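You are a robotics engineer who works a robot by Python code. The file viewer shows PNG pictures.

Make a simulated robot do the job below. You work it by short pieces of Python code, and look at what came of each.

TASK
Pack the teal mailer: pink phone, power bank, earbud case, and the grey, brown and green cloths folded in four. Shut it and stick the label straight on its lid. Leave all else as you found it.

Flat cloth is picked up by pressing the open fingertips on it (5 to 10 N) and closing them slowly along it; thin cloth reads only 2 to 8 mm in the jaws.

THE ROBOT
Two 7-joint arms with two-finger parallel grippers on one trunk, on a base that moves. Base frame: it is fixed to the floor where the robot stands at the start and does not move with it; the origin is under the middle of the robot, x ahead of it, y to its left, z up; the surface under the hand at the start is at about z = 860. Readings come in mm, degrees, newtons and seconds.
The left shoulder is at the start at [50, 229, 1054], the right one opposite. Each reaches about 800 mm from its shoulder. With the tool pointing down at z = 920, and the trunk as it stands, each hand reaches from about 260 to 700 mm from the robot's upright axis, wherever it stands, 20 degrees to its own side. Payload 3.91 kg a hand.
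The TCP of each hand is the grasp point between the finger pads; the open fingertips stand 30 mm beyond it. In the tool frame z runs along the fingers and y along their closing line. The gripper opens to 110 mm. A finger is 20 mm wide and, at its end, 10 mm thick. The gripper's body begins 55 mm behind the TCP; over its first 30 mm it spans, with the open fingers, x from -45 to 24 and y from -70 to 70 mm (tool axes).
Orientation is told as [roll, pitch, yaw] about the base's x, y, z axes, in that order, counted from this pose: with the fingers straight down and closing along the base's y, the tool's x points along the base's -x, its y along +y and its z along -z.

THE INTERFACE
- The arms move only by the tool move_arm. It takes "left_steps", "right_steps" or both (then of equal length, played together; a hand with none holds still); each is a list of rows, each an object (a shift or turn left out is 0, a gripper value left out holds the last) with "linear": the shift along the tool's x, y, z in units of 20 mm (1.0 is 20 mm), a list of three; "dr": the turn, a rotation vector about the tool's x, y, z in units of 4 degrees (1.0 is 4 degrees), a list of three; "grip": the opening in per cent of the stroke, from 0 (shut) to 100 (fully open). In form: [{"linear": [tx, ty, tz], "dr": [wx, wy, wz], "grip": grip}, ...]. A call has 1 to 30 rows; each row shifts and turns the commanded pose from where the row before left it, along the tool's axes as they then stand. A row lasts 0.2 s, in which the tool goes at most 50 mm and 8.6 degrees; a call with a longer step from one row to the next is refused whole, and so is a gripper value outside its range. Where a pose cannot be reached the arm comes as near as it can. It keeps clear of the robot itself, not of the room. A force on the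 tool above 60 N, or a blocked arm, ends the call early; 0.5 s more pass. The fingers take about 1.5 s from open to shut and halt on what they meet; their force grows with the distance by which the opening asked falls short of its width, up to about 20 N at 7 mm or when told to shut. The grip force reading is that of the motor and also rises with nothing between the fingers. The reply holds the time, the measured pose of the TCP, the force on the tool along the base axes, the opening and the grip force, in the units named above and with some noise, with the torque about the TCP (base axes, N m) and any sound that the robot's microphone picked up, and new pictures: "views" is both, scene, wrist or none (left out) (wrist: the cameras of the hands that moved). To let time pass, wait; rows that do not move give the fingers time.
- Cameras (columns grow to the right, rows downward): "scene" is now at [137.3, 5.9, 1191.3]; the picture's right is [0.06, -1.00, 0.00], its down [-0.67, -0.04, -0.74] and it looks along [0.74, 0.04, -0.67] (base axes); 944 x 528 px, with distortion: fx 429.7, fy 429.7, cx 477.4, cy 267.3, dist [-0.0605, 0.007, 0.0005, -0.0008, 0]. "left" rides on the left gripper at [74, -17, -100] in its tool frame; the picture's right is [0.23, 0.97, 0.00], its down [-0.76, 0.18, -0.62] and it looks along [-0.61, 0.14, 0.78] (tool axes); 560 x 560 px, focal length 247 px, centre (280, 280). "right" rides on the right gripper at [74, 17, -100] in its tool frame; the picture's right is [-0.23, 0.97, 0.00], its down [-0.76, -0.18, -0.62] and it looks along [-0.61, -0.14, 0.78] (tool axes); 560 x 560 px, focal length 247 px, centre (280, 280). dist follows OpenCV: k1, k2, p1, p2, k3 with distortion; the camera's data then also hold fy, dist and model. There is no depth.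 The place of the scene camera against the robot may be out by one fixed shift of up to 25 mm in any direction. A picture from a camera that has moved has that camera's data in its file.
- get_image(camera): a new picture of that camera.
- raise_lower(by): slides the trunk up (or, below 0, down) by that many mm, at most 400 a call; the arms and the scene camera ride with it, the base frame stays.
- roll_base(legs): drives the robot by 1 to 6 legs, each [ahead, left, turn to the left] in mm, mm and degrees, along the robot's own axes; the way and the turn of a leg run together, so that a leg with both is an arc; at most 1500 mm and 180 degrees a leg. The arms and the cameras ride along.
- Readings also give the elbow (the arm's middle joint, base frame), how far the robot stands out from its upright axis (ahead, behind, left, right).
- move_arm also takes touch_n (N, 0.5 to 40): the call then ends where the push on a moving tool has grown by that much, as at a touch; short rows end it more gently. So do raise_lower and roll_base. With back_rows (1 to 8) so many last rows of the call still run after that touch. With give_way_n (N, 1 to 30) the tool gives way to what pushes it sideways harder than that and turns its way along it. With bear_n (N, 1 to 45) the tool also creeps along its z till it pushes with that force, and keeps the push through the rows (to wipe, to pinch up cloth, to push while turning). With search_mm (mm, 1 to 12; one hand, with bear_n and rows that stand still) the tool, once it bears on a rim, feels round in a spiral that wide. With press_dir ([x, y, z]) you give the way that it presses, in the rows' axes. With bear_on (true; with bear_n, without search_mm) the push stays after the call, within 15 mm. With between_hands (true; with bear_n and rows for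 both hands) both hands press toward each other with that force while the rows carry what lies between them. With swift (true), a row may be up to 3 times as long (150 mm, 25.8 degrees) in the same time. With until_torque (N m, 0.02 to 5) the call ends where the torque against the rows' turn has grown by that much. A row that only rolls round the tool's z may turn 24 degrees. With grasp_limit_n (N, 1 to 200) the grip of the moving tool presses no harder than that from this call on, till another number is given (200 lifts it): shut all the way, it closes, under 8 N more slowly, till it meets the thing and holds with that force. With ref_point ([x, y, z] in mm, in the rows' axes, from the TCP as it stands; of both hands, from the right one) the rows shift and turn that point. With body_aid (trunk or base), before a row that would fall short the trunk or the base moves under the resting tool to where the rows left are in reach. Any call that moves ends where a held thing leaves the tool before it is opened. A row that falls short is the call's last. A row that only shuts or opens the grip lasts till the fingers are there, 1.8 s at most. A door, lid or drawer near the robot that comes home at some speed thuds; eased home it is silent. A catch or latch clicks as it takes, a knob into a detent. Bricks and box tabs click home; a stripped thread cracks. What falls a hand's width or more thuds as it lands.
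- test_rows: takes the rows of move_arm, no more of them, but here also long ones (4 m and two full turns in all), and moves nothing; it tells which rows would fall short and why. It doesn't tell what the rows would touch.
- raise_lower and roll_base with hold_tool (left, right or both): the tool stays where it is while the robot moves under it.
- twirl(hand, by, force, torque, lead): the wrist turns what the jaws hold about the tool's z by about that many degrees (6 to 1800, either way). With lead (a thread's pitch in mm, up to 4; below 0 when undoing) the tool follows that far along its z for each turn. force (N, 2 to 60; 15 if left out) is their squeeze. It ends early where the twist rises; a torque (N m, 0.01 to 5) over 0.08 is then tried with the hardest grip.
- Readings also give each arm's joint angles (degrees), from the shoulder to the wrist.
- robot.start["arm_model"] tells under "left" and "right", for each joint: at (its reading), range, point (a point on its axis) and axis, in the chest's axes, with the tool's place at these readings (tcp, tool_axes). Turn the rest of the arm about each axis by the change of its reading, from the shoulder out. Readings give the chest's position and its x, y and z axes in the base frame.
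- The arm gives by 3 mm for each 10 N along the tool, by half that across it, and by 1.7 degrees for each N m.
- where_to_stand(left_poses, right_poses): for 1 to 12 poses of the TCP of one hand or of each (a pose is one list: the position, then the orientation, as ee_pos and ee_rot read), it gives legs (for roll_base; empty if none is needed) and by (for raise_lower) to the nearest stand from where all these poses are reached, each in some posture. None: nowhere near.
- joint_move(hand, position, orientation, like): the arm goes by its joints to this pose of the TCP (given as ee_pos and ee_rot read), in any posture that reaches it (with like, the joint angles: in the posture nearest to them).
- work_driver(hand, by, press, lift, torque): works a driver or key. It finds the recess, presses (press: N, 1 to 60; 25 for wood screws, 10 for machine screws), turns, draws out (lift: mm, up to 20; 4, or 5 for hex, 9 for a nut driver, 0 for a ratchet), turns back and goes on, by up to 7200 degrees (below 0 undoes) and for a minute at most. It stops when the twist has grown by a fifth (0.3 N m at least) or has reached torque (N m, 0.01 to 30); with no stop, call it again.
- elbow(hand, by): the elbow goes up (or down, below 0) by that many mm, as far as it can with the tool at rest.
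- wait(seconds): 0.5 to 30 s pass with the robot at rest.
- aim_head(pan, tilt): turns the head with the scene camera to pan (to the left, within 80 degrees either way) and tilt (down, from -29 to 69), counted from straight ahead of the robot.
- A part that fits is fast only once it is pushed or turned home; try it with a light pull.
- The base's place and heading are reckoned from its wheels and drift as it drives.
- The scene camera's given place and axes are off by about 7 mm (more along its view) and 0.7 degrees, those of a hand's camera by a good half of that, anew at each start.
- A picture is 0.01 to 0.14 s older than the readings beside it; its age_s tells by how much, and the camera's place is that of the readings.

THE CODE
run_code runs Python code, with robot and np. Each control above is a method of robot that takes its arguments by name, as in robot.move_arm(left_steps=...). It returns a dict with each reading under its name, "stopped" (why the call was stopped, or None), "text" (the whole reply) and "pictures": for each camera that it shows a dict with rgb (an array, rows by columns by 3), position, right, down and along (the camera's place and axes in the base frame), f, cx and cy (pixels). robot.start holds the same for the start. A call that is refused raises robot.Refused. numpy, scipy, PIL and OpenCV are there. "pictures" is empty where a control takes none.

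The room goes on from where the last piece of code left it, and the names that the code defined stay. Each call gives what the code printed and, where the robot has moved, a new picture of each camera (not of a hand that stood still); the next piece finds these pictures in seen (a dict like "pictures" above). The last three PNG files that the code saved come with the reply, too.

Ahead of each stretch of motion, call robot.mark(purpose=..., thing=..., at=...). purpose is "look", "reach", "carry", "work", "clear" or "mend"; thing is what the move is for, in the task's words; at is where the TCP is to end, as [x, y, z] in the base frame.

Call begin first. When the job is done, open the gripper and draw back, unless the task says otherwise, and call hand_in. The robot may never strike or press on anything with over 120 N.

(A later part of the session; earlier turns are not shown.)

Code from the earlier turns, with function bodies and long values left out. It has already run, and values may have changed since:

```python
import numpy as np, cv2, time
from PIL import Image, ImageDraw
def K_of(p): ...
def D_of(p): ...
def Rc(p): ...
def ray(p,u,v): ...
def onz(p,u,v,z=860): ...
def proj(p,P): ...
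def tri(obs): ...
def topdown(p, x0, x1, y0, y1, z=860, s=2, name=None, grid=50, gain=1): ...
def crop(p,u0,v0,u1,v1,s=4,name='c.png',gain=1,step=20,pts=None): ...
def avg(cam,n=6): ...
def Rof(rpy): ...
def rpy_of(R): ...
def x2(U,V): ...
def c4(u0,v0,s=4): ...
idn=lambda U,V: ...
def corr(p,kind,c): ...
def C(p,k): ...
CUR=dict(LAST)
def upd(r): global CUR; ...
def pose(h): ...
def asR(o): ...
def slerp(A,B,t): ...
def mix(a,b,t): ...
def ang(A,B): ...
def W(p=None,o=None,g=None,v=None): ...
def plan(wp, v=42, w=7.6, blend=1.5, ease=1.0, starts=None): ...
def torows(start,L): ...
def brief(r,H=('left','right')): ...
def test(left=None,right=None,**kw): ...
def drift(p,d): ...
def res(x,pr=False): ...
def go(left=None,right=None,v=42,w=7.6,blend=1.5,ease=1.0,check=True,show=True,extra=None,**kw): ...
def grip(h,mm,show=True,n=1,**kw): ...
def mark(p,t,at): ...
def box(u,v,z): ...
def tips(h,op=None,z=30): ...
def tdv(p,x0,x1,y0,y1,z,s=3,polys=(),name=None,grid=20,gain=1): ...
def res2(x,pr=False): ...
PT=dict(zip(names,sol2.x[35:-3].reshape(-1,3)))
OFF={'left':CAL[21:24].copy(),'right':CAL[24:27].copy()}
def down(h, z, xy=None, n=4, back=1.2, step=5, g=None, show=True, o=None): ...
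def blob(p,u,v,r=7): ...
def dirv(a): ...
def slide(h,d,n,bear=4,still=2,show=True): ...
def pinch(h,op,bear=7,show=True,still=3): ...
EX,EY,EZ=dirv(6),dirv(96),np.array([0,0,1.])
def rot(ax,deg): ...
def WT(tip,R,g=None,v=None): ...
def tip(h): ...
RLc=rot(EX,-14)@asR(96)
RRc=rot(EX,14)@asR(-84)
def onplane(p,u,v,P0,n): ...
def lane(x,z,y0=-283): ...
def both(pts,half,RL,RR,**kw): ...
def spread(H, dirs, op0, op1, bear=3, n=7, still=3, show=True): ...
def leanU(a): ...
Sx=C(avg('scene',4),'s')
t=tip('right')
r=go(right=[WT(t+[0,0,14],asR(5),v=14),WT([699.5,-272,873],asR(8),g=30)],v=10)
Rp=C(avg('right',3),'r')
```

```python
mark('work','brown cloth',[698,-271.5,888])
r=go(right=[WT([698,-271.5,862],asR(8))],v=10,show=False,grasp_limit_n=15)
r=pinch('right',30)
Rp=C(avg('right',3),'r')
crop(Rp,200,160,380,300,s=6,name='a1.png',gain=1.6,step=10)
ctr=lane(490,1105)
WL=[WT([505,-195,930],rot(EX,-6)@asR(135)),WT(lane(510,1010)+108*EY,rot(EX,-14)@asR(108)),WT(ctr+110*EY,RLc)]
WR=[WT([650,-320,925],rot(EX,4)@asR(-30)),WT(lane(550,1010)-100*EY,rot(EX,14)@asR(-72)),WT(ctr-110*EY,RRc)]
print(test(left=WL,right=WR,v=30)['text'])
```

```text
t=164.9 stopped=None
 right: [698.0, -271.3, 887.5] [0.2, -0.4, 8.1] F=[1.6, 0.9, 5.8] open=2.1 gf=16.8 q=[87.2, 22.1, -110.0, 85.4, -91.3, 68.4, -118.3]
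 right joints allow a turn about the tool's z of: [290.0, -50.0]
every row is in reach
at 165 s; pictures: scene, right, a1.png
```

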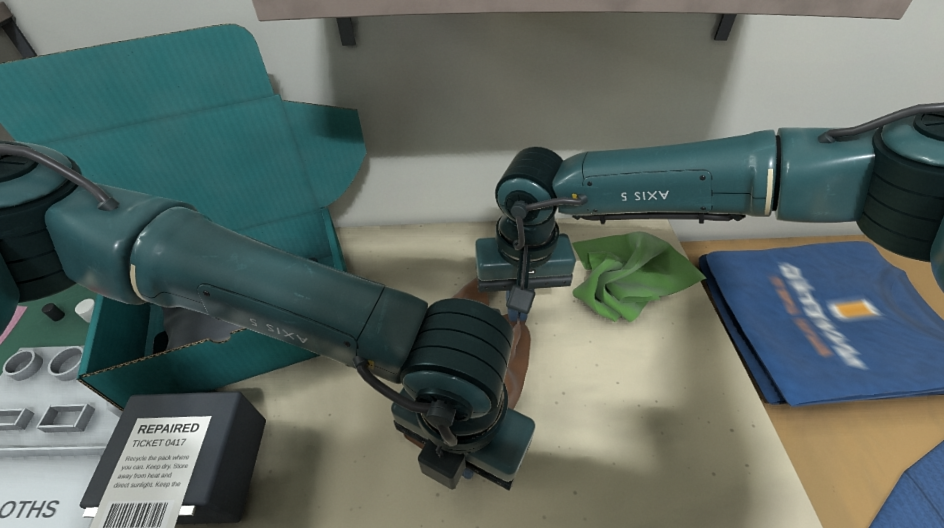

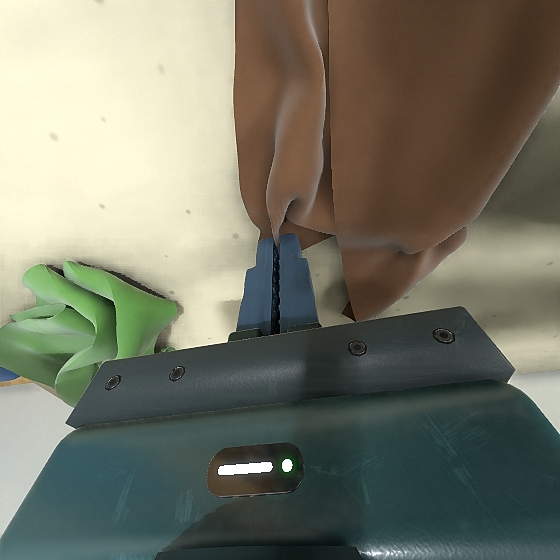

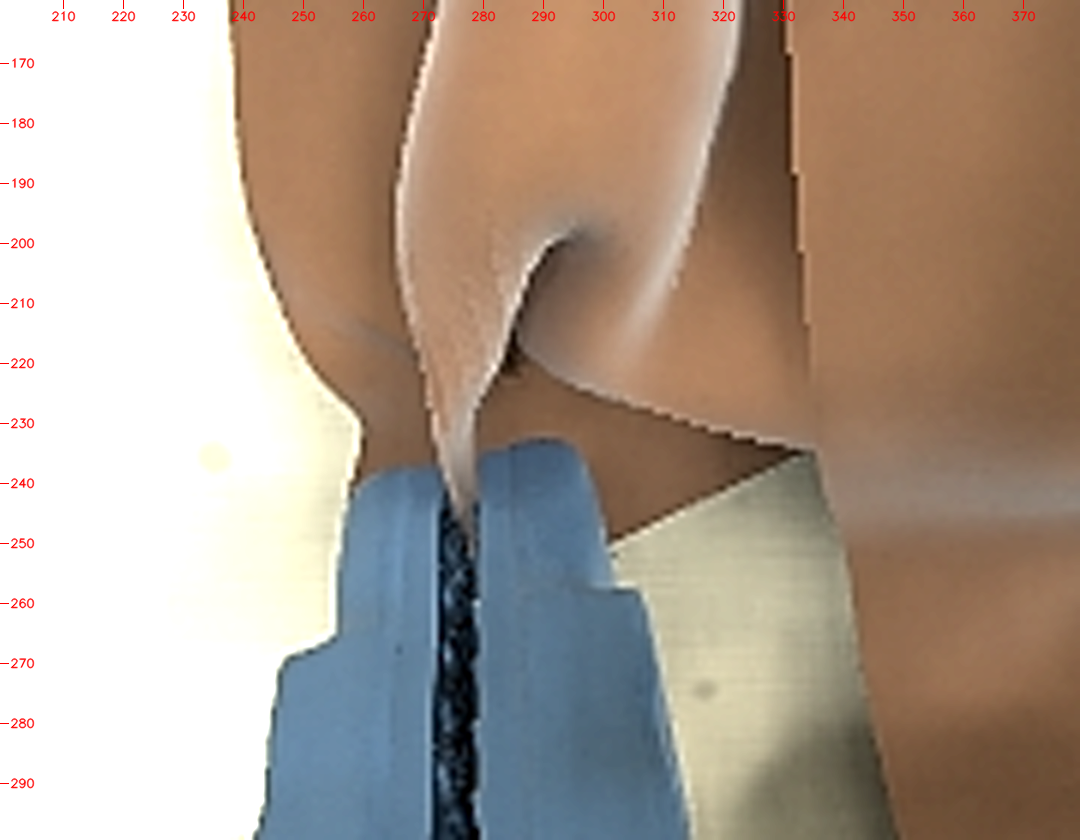

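```python
mark('work','brown cloth',ctr+110*EY+[0,0,30])
r=go(left=WL,right=WR,v=30)
time.sleep(1.5)
Sx=C(avg('scene',4),'s')
crop(Sx,330,280,780,528,s=4,name='a1.png',gain=1.5,step=20)
```

```text
t=168.6 stopped=None
 left: [478.4, -175.1, 1134.7] [-0.1, 13.9, 95.9] F=[0.0, -0.2, -0.3] open=2.1 gf=14.4 q=[106.0, 31.8, -80.2, 130.2, -70.4, 81.2, 10.8]
 right: [504.0, -406.7, 1132.4] [-0.3, 13.9, -84.0] F=[0.1, 0.2, 0.1] open=2.1 gf=16.8 q=[119.3, 70.7, -94.3, 138.2, -60.6, 85.3, -21.1]
 left joints allow a turn about the tool's z of: [190.0, -220.0]
 right joints allow a turn about the tool's z of: [200.0, -150.0]
at 171 s; pictures: scene, right, left, a1.png
```

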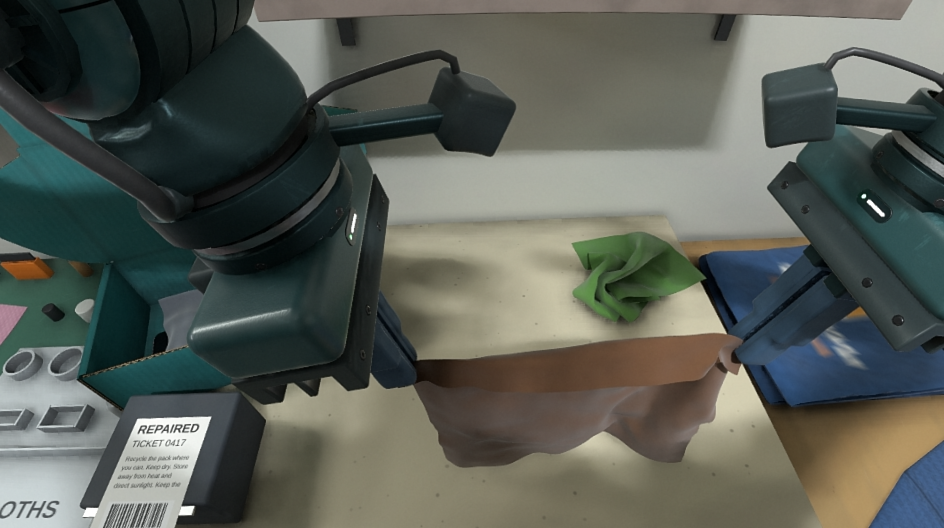

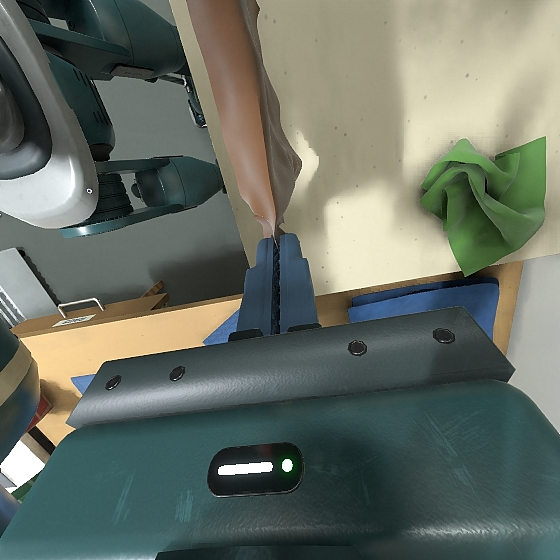

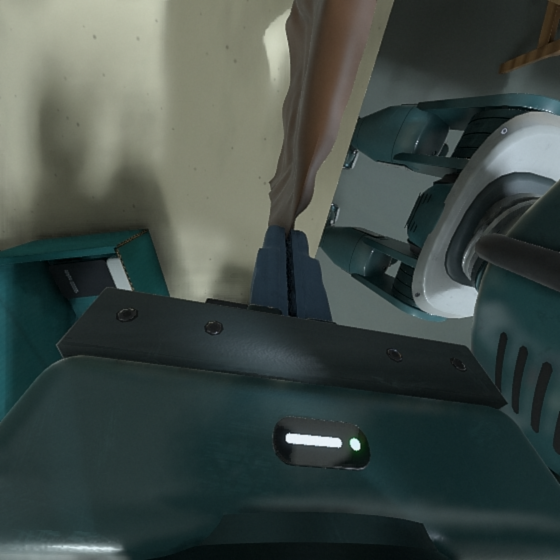

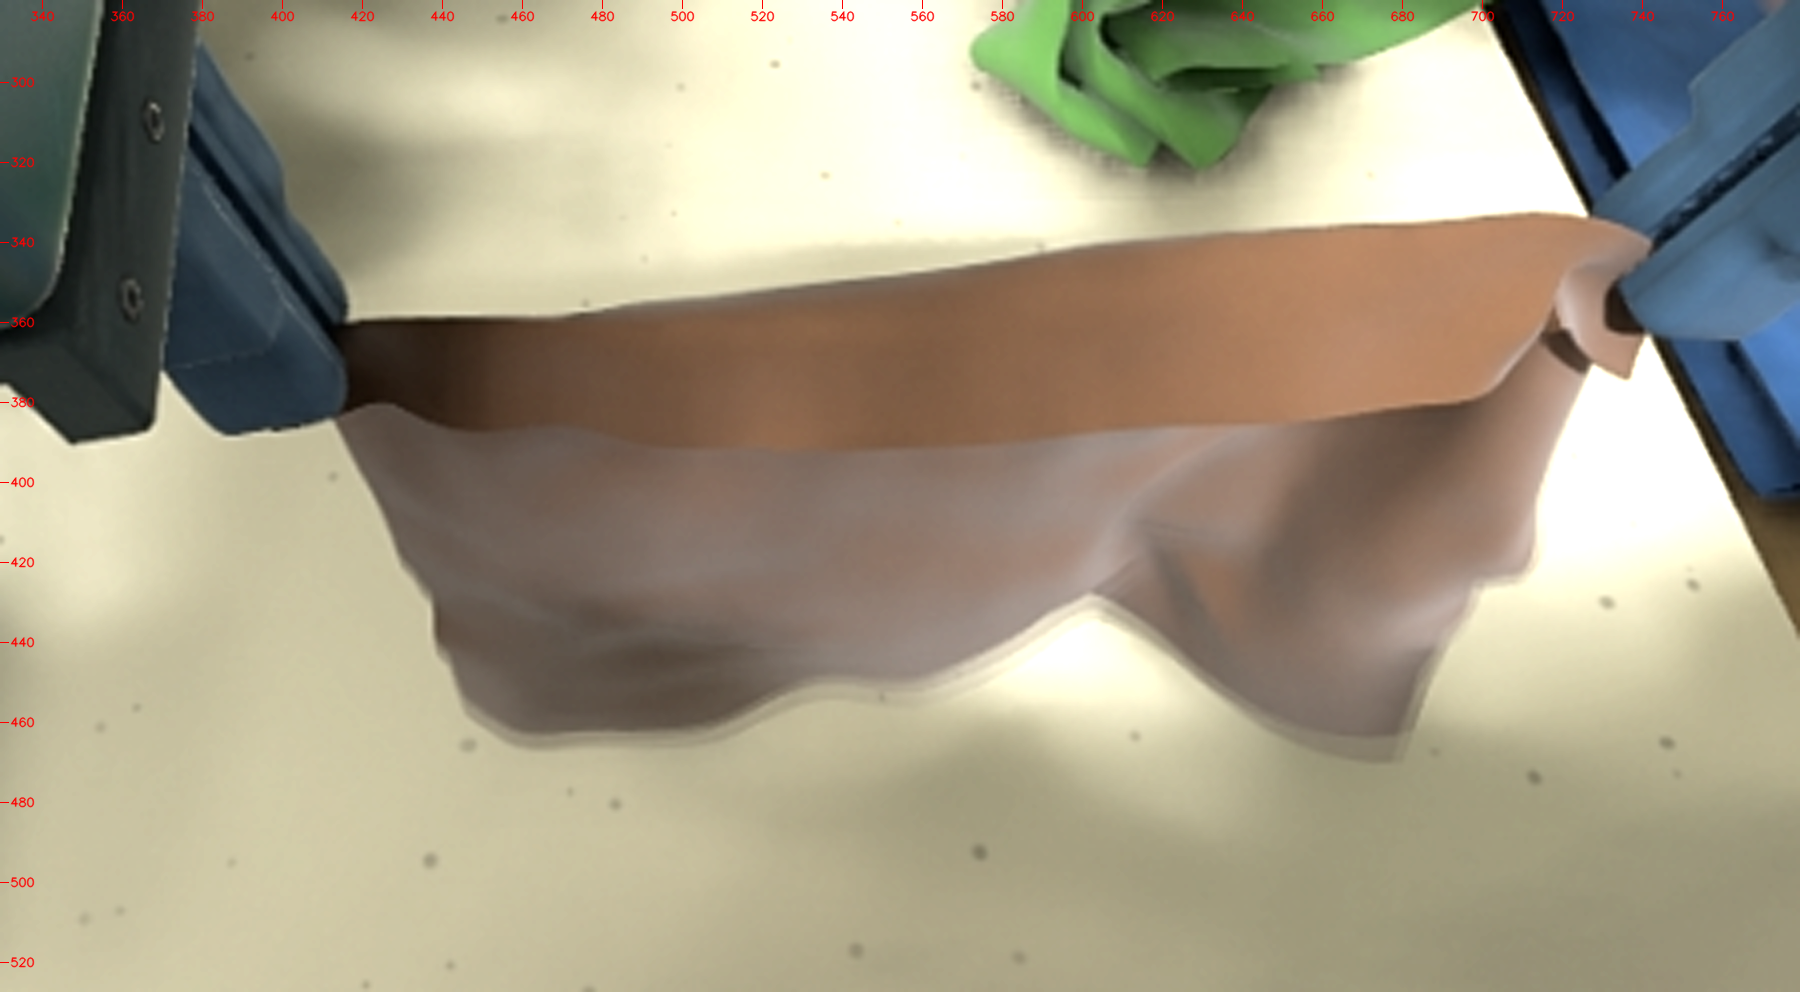

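```python
r=go(left=[WT(ctr+119*EY,RLc)],right=[WT(ctr-119*EY,RRc)],v=3,touch_n=1.5)
time.sleep(2)
Sx=C(avg('scene',2),'s');Lp=C(avg('left',1),'l');Rp=C(avg('right',1),'r')
crop(Sx,330,280,800,528,s=4,name='a1.png',gain=1.5,step=20)
print(np.linalg.norm(tip('left')-tip('right')))
```

```text
t=174.0 stopped=stopped in row 4 (right hand): the force on the tool changed by as much as was asked; the commanded pose now lies on the row's line, as far along as the tool got
 left: [477.3, -170.2, 1133.5] [0.0, 13.9, 95.9] F=[0.3, -0.9, -0.2] open=2.1 gf=14.9 q=[105.7, 32.9, -80.0, 130.8, -70.4, 81.3, 10.4]
 right: [503.4, -410.1, 1132.9] [-0.3, 14.0, -83.9] F=[0.1, 1.0, -0.4] open=2.1 gf=17.1 q=[119.3, 71.5, -94.1, 138.3, -60.5, 85.8, -21.8]
 left joints allow a turn about the tool's z of: [190.0, -220.0]
 right joints allow a turn about the tool's z of: [200.0, -150.0]
 stopped in row 4 (right hand): the force on the tool changed by as much as was asked; the commanded pose now lies on the row's line, as far along as the tool got
226.85180618413193
at 176 s; pictures: scene, right, left, a1.png
```

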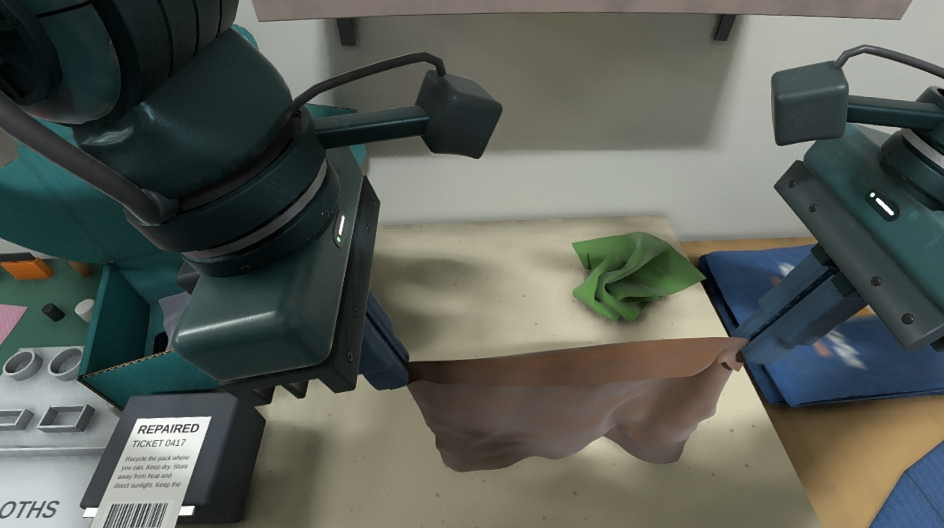

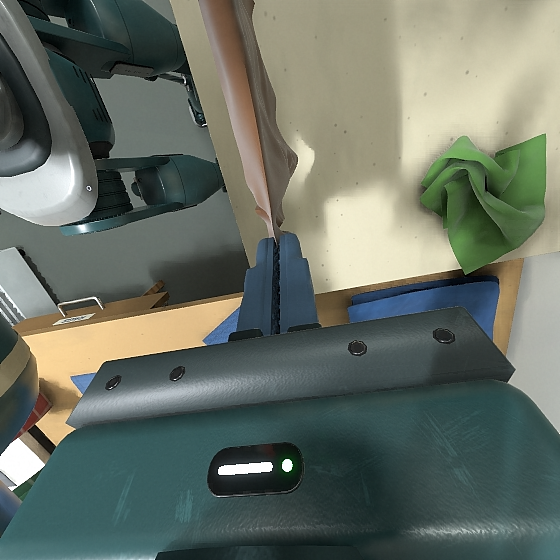

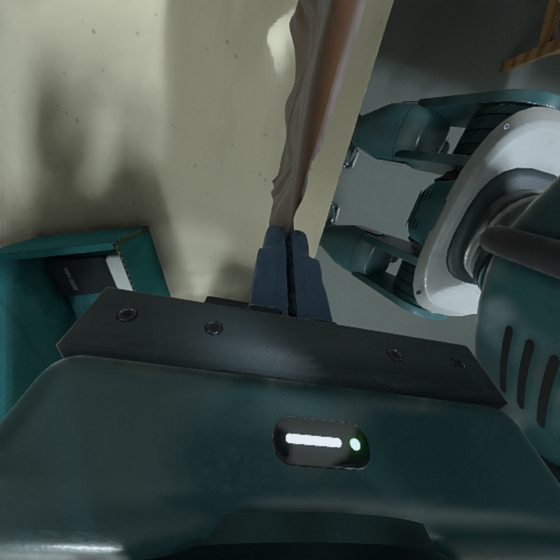

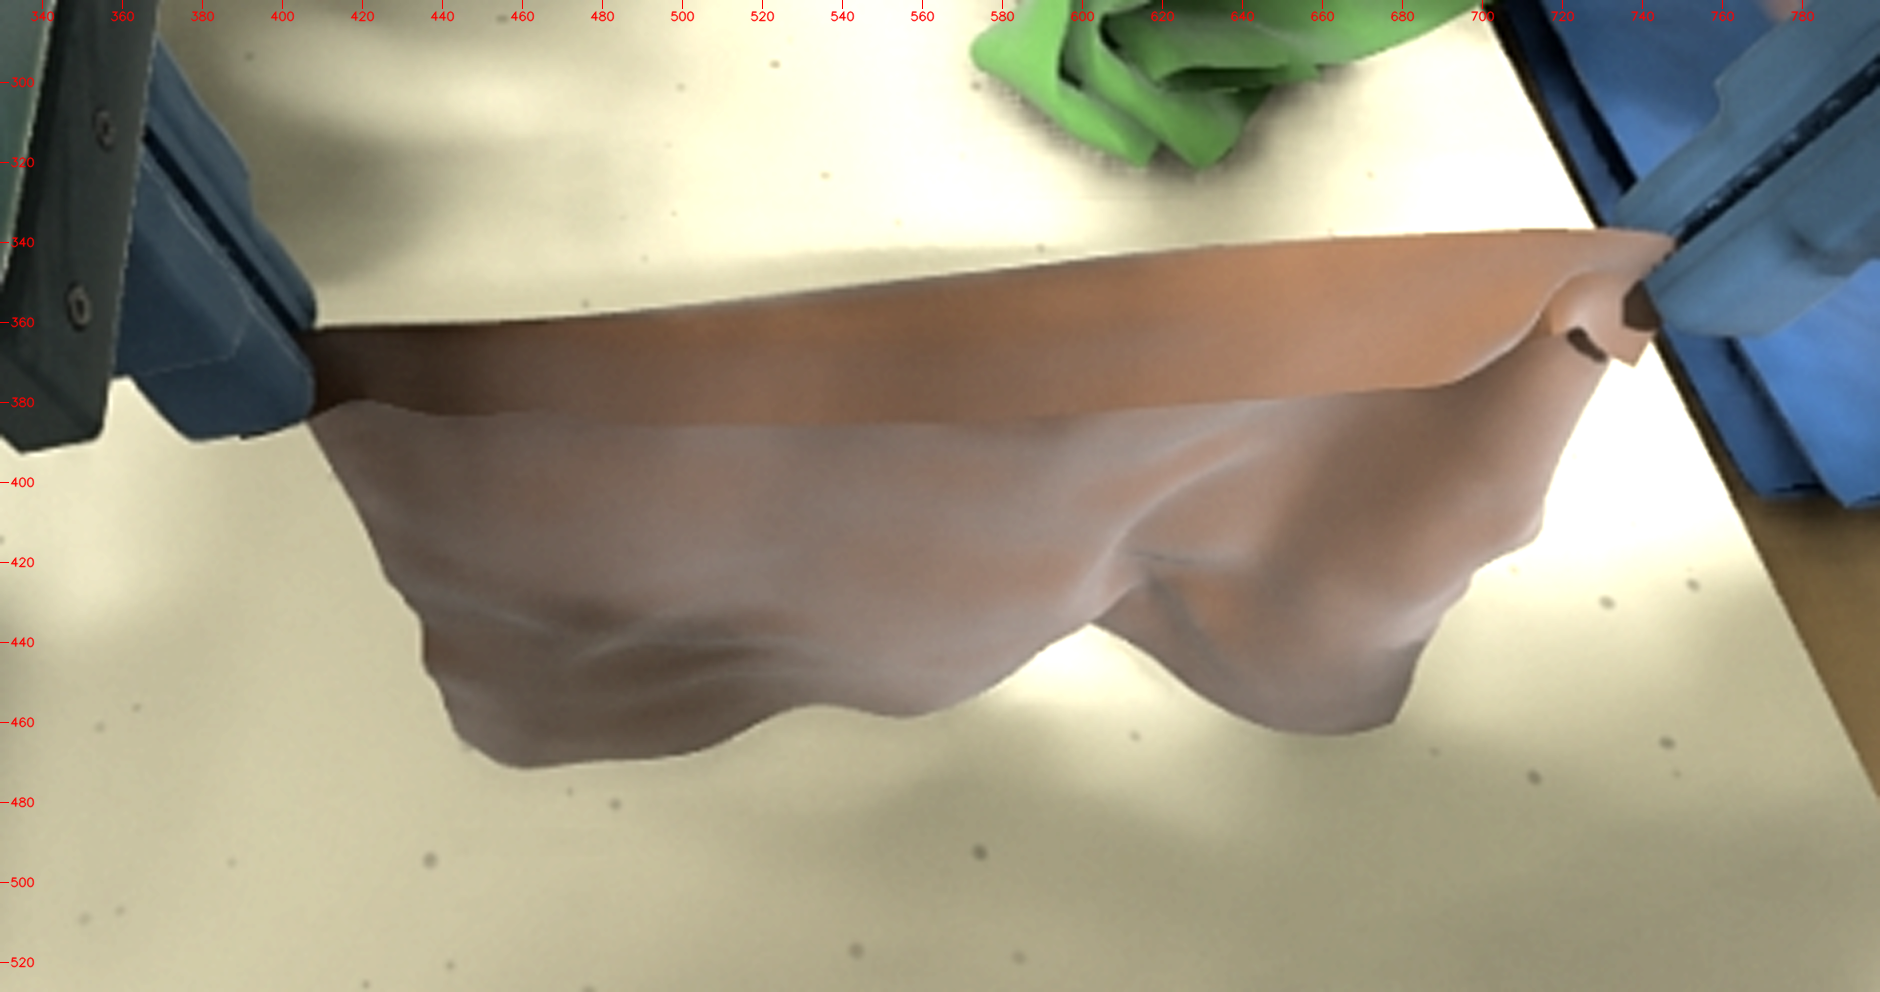

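```python
mark('work','brown cloth',lane(620,990)+112*EY)
r=both([(lane(484,1086),14),(lane(520,1060),14),(lane(622,962),17)],112,RLc,RRc,ease=1.2)
Sx=C(avg('scene',4),'s');Lp=C(avg('left',2),'l');Rp=C(avg('right',2),'r')
tdv(Sx,430,720,-460,-100,858,s=3,name='a1.png',gain=1.3)
Image.fromarray(np.hstack([tdv(Lp,470,650,-280,-140,860,s=4,gain=1.5),tdv(Rp,470,650,-460,-320,860,s=4,gain=1.3)])).save('a2.png')
```

```text
t=179.3 stopped=None
 left: [609.2, -157.7, 990.6] [-0.1, 13.9, 96.0] F=[-0.1, -0.4, -0.1] open=2.1 gf=14.9 q=[87.8, 31.0, -93.6, 108.8, -90.5, 72.5, -12.4]
 right: [634.3, -396.3, 990.5] [0.3, 13.9, -84.1] F=[0.1, 0.2, 0.2] open=2.1 gf=17.5 q=[97.5, 58.3, -105.5, 115.2, -82.3, 68.5, -35.9]
 left joints allow a turn about the tool's z of: [160.0, -180.0]
 right joints allow a turn about the tool's z of: [210.0, -130.0]
at 180 s; pictures: scene, right, left, a1.png, a2.png
```

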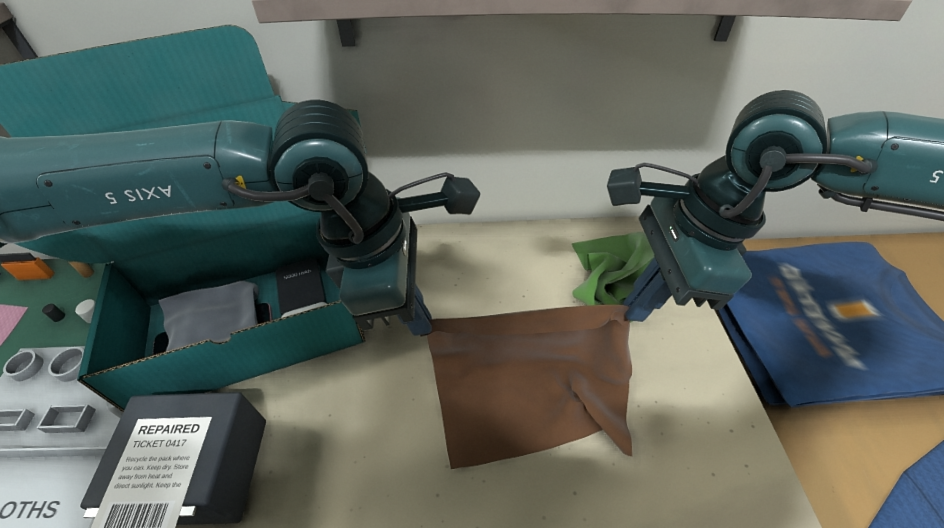

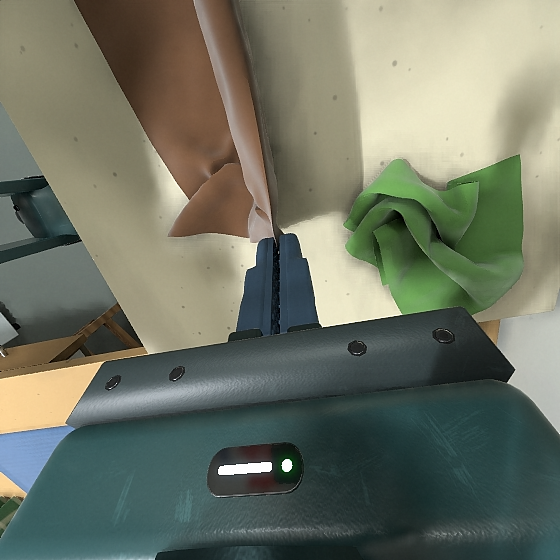

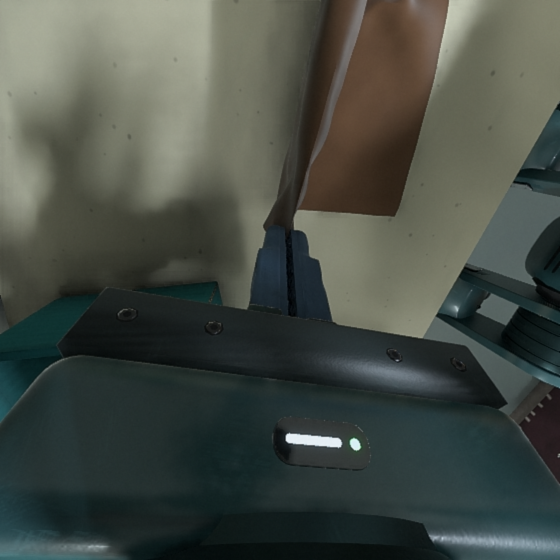

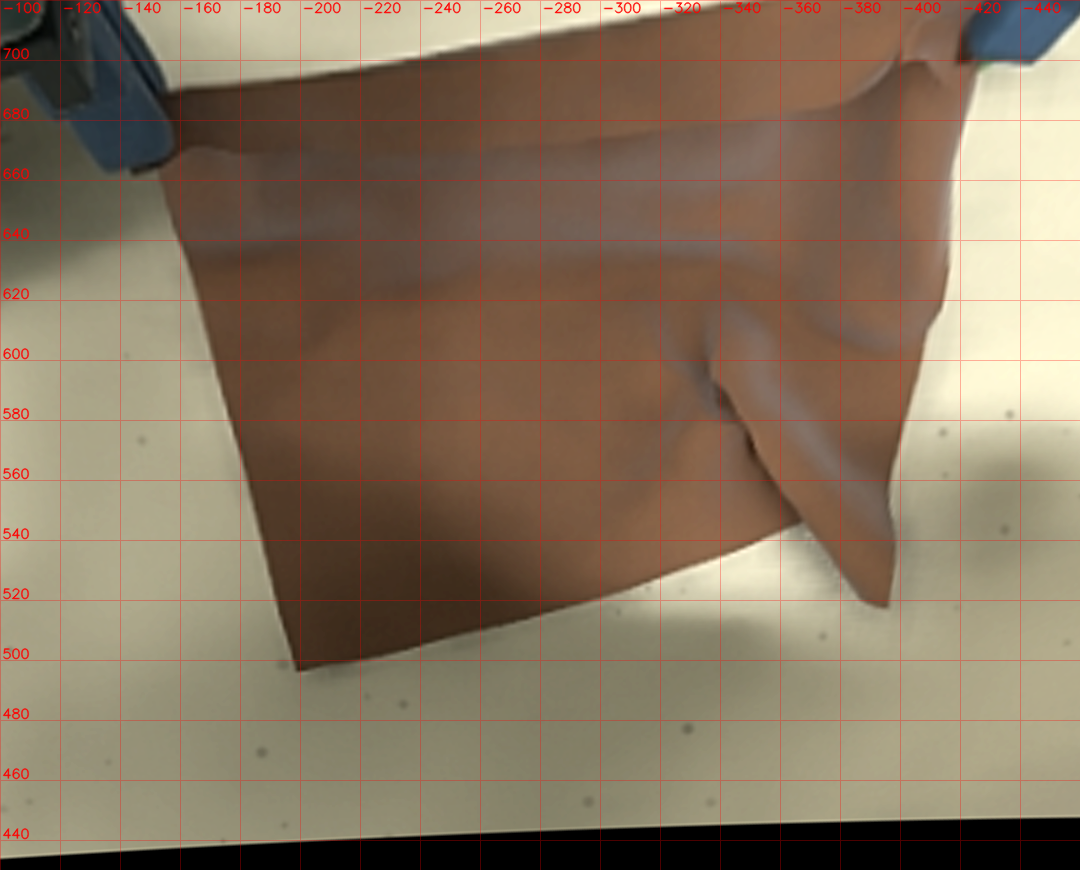

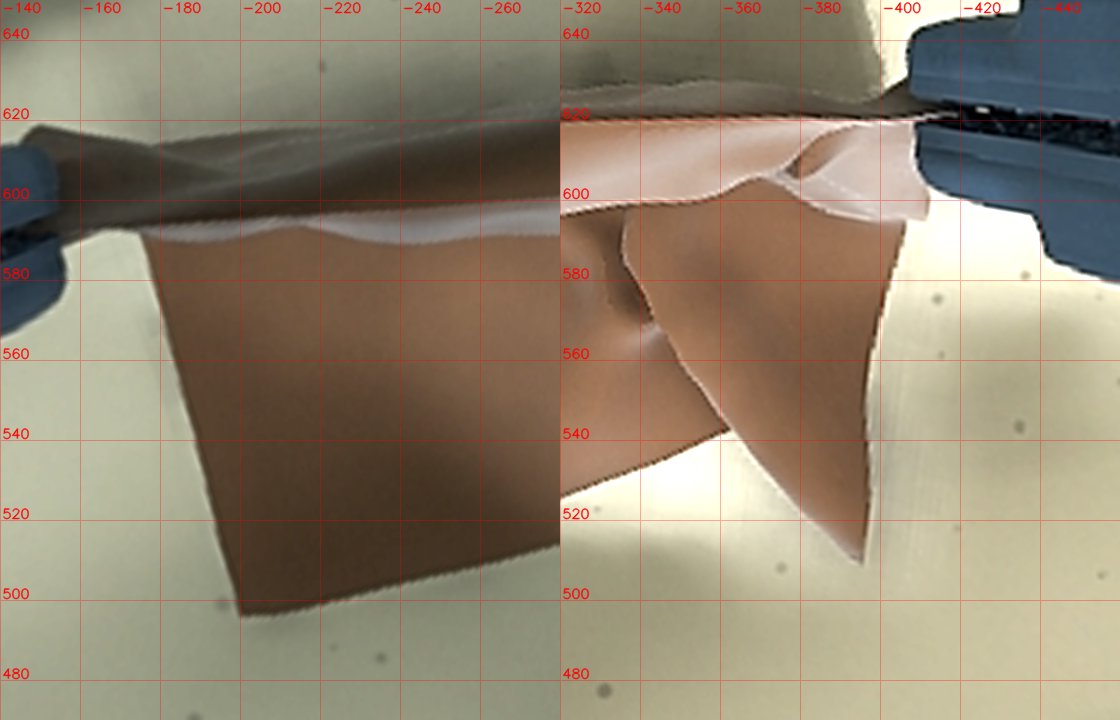

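```python
def pit(R,a): return rot(EY,a)@R   # a>0: fingertips point toward the robot
print(pit(RLc,25)[:,2])
edge=lambda y: PT['tabFL'][0]+(y-PT['tabFL'][1])*(PT['tabFR'][0]-PT['tabFL'][0])/(PT['tabFR'][1]-PT['tabFL'][1])
print(edge(-300),lane(404,0))
seq=[(lane(540,1045),8),(lane(440,1098),25),(lane(385,1095),30),(lane(383,975),30),(lane(440,962),25),(lane(545,962),0)]
WL=[WT(p+112*EY,pit(RLc,a)) for p,a in seq];WR=[WT(p-112*EY,pit(RRc,a)) for p,a in seq]
print(test(left=WL,right=WR,v=25)['text'])
```

```text
[-0.38 -0.28 -0.88]
404.3612536807673 [ 404.85 -299.31    0.  ]
every row is in reach
at 180 s; pictures: scene
```

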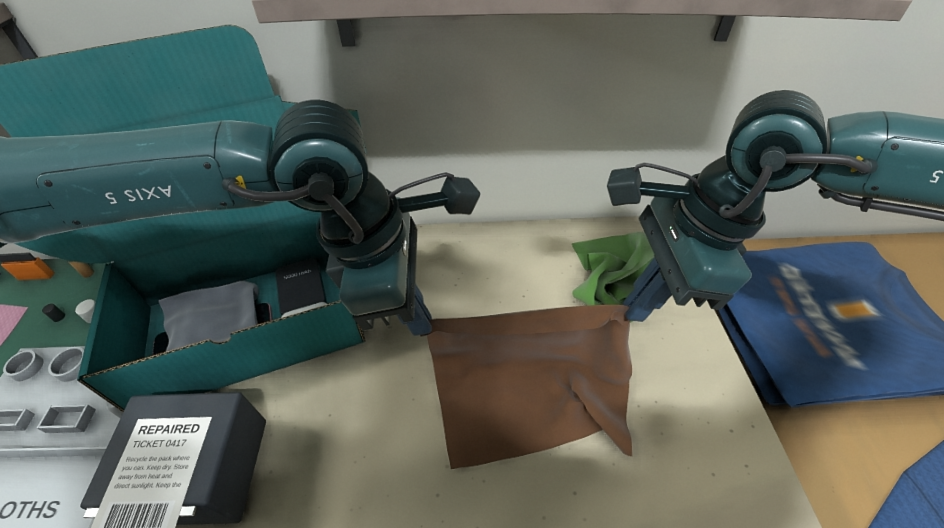

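```python
def seq2(seq,half=112,**kw):
    return go(left=[WT(p+half*EY,pit(RLc,a),v=v) for p,a,v in seq],right=[WT(p-half*EY,pit(RRc,a),v=v) for p,a,v in seq],**kw)
mark('mend','brown cloth',lane(400,1000)+112*EY)
r=seq2([(lane(535,1050),8,28),(lane(440,1098),25,24),(lane(372,1092),32,14),(lane(370,970),32,20)],ease=1.5)
time.sleep(.6)
Lp=C(avg('left',1),'l');Rp=C(avg('right',1),'r')
```

```text
Traceback (most recent call last):
  File "code78", line 5, in <module>
    r=seq2([(lane(535,1050),8,28),(lane(440,1098),25,24),(lane(372,1092),32,14),(lane(370,970),32,20)],ease=1.5)
  File "code78", line 3, in seq2
    return go(left=[WT(p+half*EY,pit(RLc,a),v=v) for p,a,v in seq],right=[WT(p-half*EY,pit(RRc,a),v=v) for p,a,v in seq],**kw)
  File "code13", line 6, in go
    if not t['text'].startswith('every row is in reach'): raise RuntimeError(t['text'])
                                                          ^^^^^^^^^^^^^^^^^^^^^^^^^^^^^
RuntimeError: right hand would fall short: row 17 (row 17: joint 4 at its end (1 is at the shoulder); short by 20.0 mm and 0.0 degrees; another posture of the arm reaches the last pose; with body_aid the robot looks for a place from which the rows are in reach)
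at 180 s; pictures: scene
```

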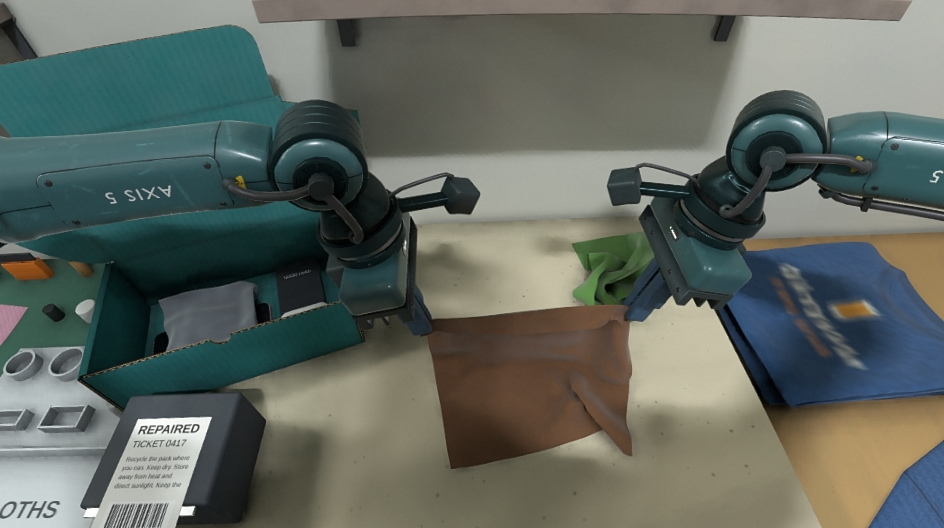

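```python
r=seq2([(lane(535,1050),12,28),(lane(440,1098),34,24),(lane(374,1092),44,14),(lane(372,970),44,20)],ease=1.5)
time.sleep(.6)
Lp=C(avg('left',1),'l');Rp=C(avg('right',1),'r')
```

```text
t=184.2 stopped=None
 left: [380.9, -182.7, 991.1] [44.7, 10.1, 105.9] F=[0.1, 0.2, -0.1] open=2.1 gf=15.0 q=[77.9, 33.1, -96.1, 127.2, -62.1, 69.4, 1.3]
 right: [405.3, -418.4, 991.6] [-45.0, 10.2, -93.8] F=[-0.5, -0.4, 0.6] open=2.1 gf=16.4 q=[93.4, 67.6, -113.8, 134.7, -57.2, 80.5, -26.6]
 left joints allow a turn about the tool's z of: [180.0, -230.0]
 right joints allow a turn about the tool's z of: [210.0, -150.0]
at 185 s; pictures: scene, right, left
```

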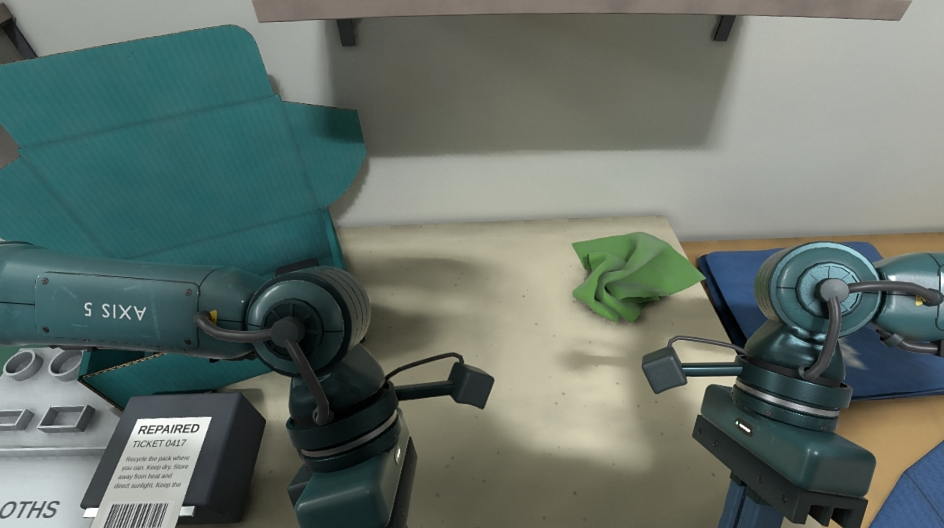

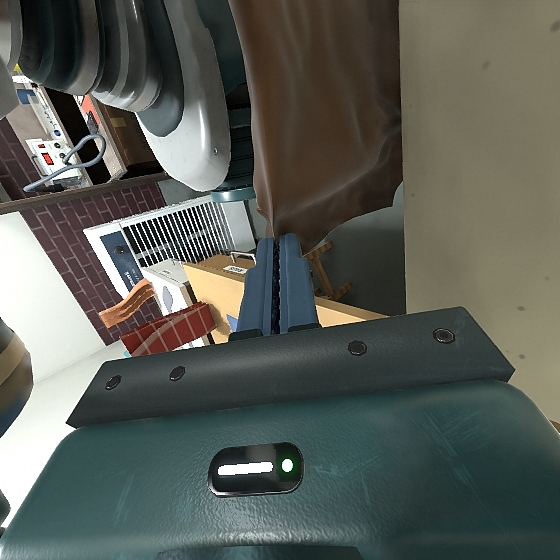

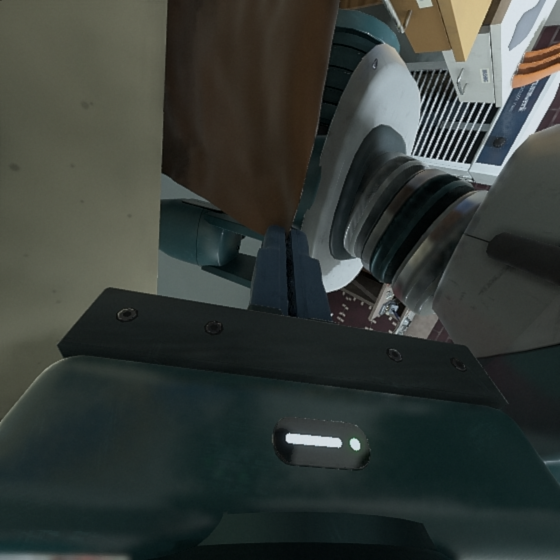

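```python
mark('work','brown cloth',lane(640,945)+112*EY)
r=seq2([(lane(440,930),36,16),(lane(630,915),12,16)],ease=1.2)
Sx=C(avg('scene',3),'s');Lp=C(avg('left',2),'l');Rp=C(avg('right',2),'r')
tdv(Sx,420,720,-460,-100,858,s=3,name='a1.png',gain=1.3)
Image.fromarray(np.hstack([tdv(Lp,410,650,-280,-140,860,s=4,gain=1.5),tdv(Rp,410,650,-460,-320,860,s=4,gain=1.3)])).save('a2.png')
```

```text
t=188.6 stopped=None
 left: [623.4, -156.7, 943.5] [12.5, 13.6, 99.1] F=[-0.1, 0.0, 0.0] open=2.1 gf=14.9 q=[83.0, 26.7, -95.9, 94.2, -80.1, 73.2, -23.6]
 right: [648.2, -394.3, 943.4] [-12.2, 13.3, -86.9] F=[0.1, 0.0, 0.4] open=2.1 gf=17.0 q=[92.6, 50.1, -108.7, 100.6, -72.7, 71.1, -44.2]
 left joints allow a turn about the tool's z of: [140.0, -200.0]
 right joints allow a turn about the tool's z of: [230.0, -130.0]
at 189 s; pictures: scene, right, left, a1.png, a2.png
```

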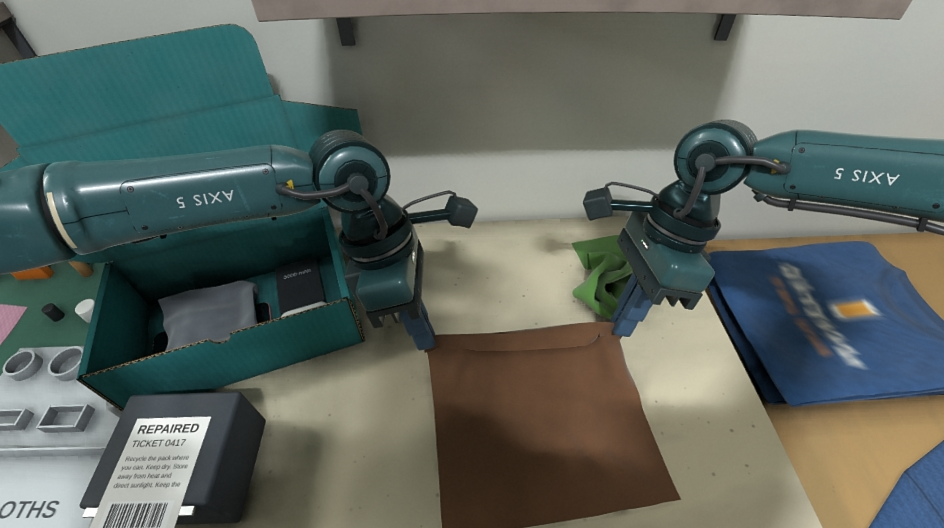

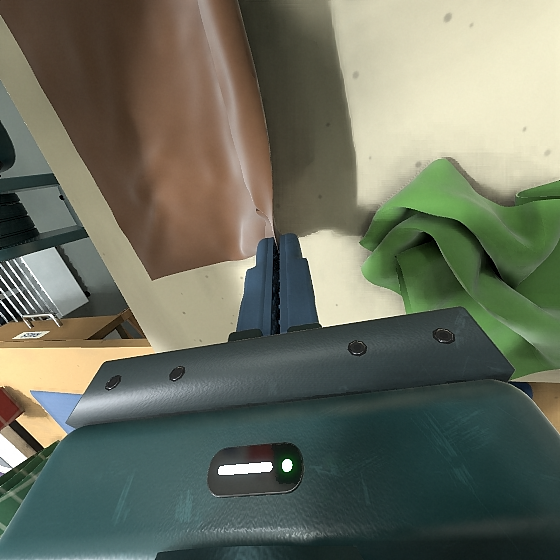

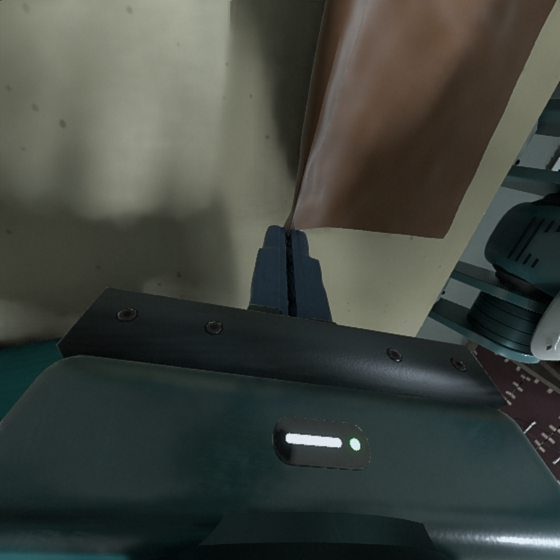

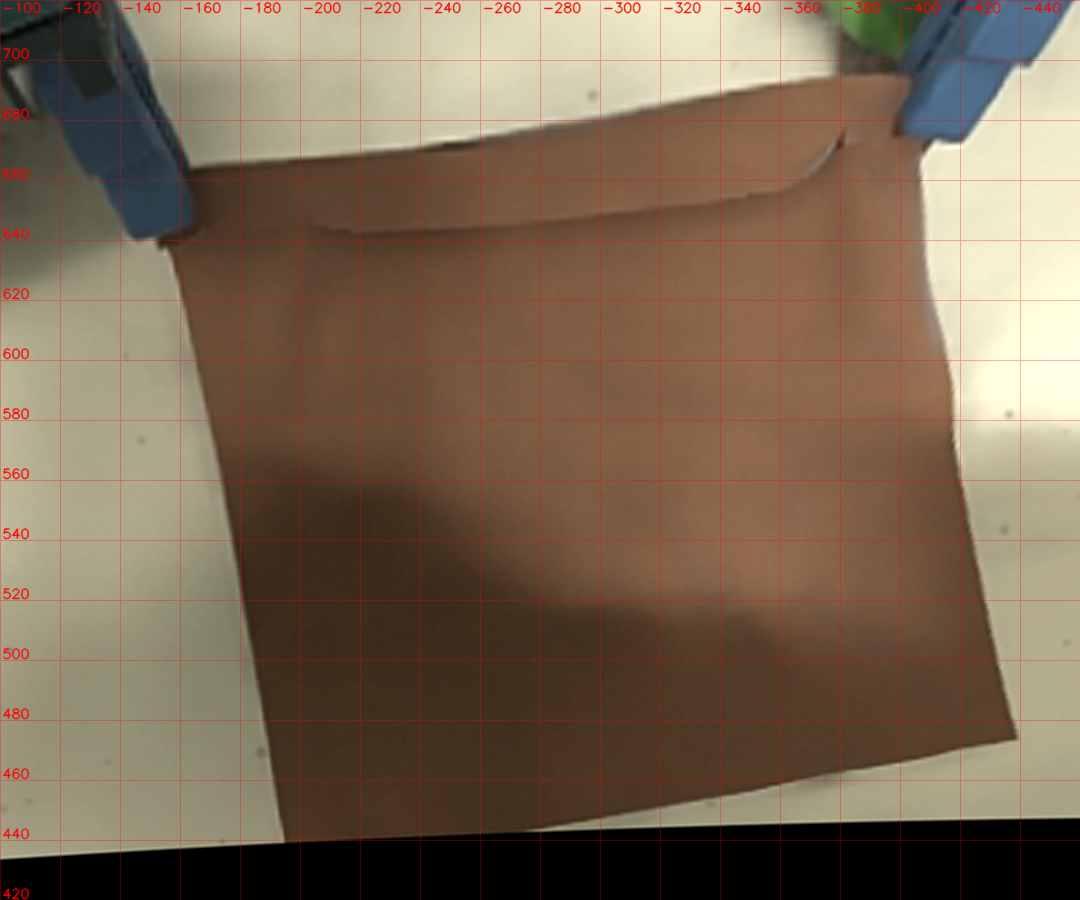

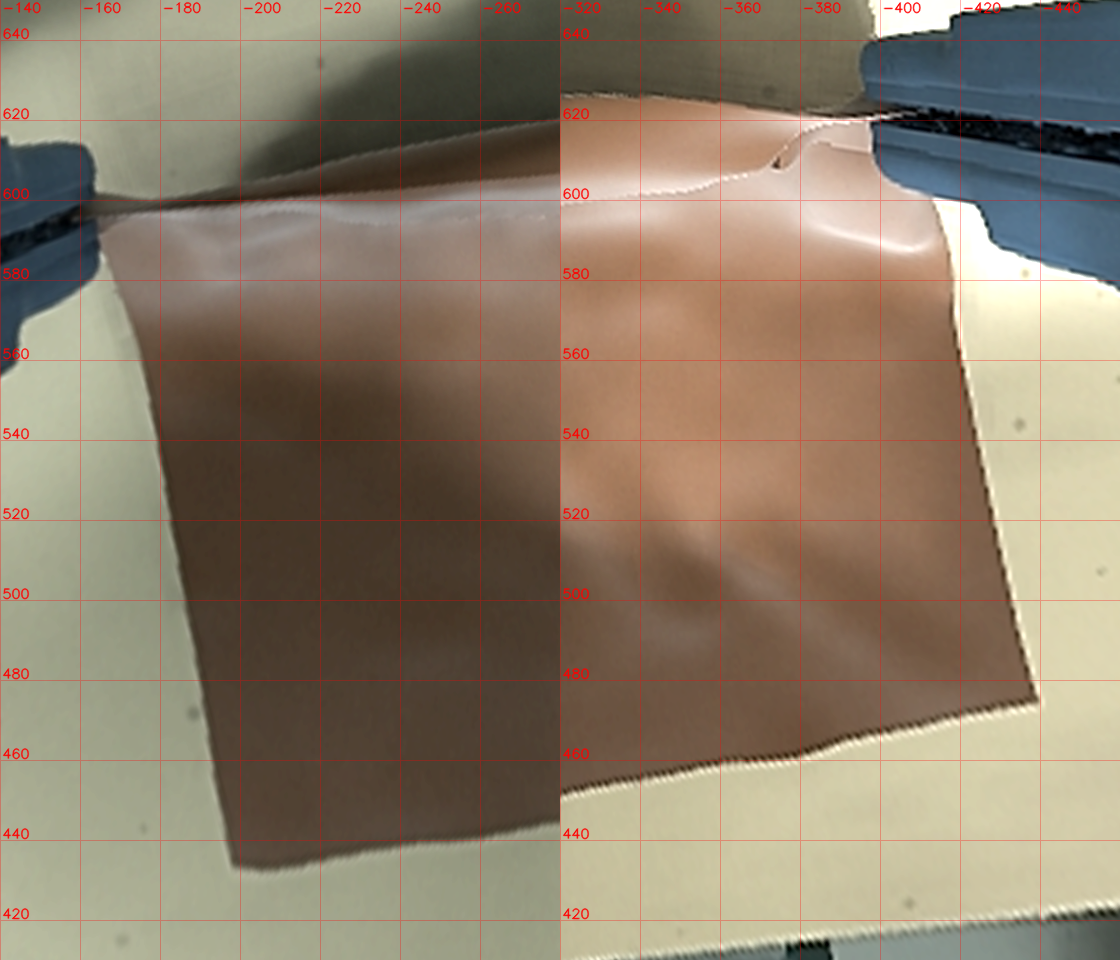

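```python
def foldover(cl,cr,sgn,hem=38,inset=10,L=244):
    # cl, cr: lower corners (left,right); sgn=+1 if the cloth extends away from the robot from them
    cl=np.array([*cl,0.]);cr=np.array([*cr,0.]);ey=(cl-cr)/np.linalg.norm(cl-cr);yaw=np.degrees(np.arctan2(ey[1],ey[0]))-90;ex=dirv(yaw)*sgn
    half=np.linalg.norm(cl-cr)/2-inset;c=(cl+cr)/2
    out={'left':[],'right':[]}
    for s,z,ln,v in ((L/2+4,942,10,16),(hem-14,884,3,14),(hem,864.5,0,6)):
        for h,k,y0,dz in(('left',1,90,0),('right',-1,-90,-2.5)):
            out[h].append(WT(c+ex*s+k*half*ey+[0,0,z+dz]-OFF[h]*[1,1,0],rot(dirv(yaw),-k*ln)@asR(yaw+y0),v=v))
    return out,ex,2*half
wp,ex,sep=foldover((433,-198),(474,-439),+1);print(sep)
mark('work','brown cloth',wp['left'][-1]['p'])
r=go(left=wp['left'],right=wp['right'],blend=1.0)
Sx=C(avg('scene',2),'s');Lp=C(avg('left',2),'l');Rp=C(avg('right',2),'r')
Image.fromarray(np.hstack([tdv(Lp,410,620,-300,-160,862,s=4,gain=1.6),tdv(Rp,410,620,-470,-330,862,s=4,gain=1.3)])).save('a2.png')
```

```text
224.46267608778237
t=192.9 stopped=None
 left: [471.1, -202.6, 894.1] [0.3, 0.1, 99.5] F=[0.0, 0.1, 0.3] open=2.1 gf=14.6 q=[82.8, 13.8, -109.4, 121.1, -107.2, 75.7, 24.4]
 right: [510.6, -421.3, 893.1] [0.0, 0.2, -80.5] F=[0.0, 0.3, 0.4] open=2.1 gf=17.0 q=[90.1, 59.3, -121.1, 136.0, -113.3, 68.8, -12.6]
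 left joints allow a turn about the tool's z of: [200.0, -170.0]
 right joints allow a turn about the tool's z of: [190.0, -160.0]
at 193 s; pictures: scene, right, left, a2.png
```

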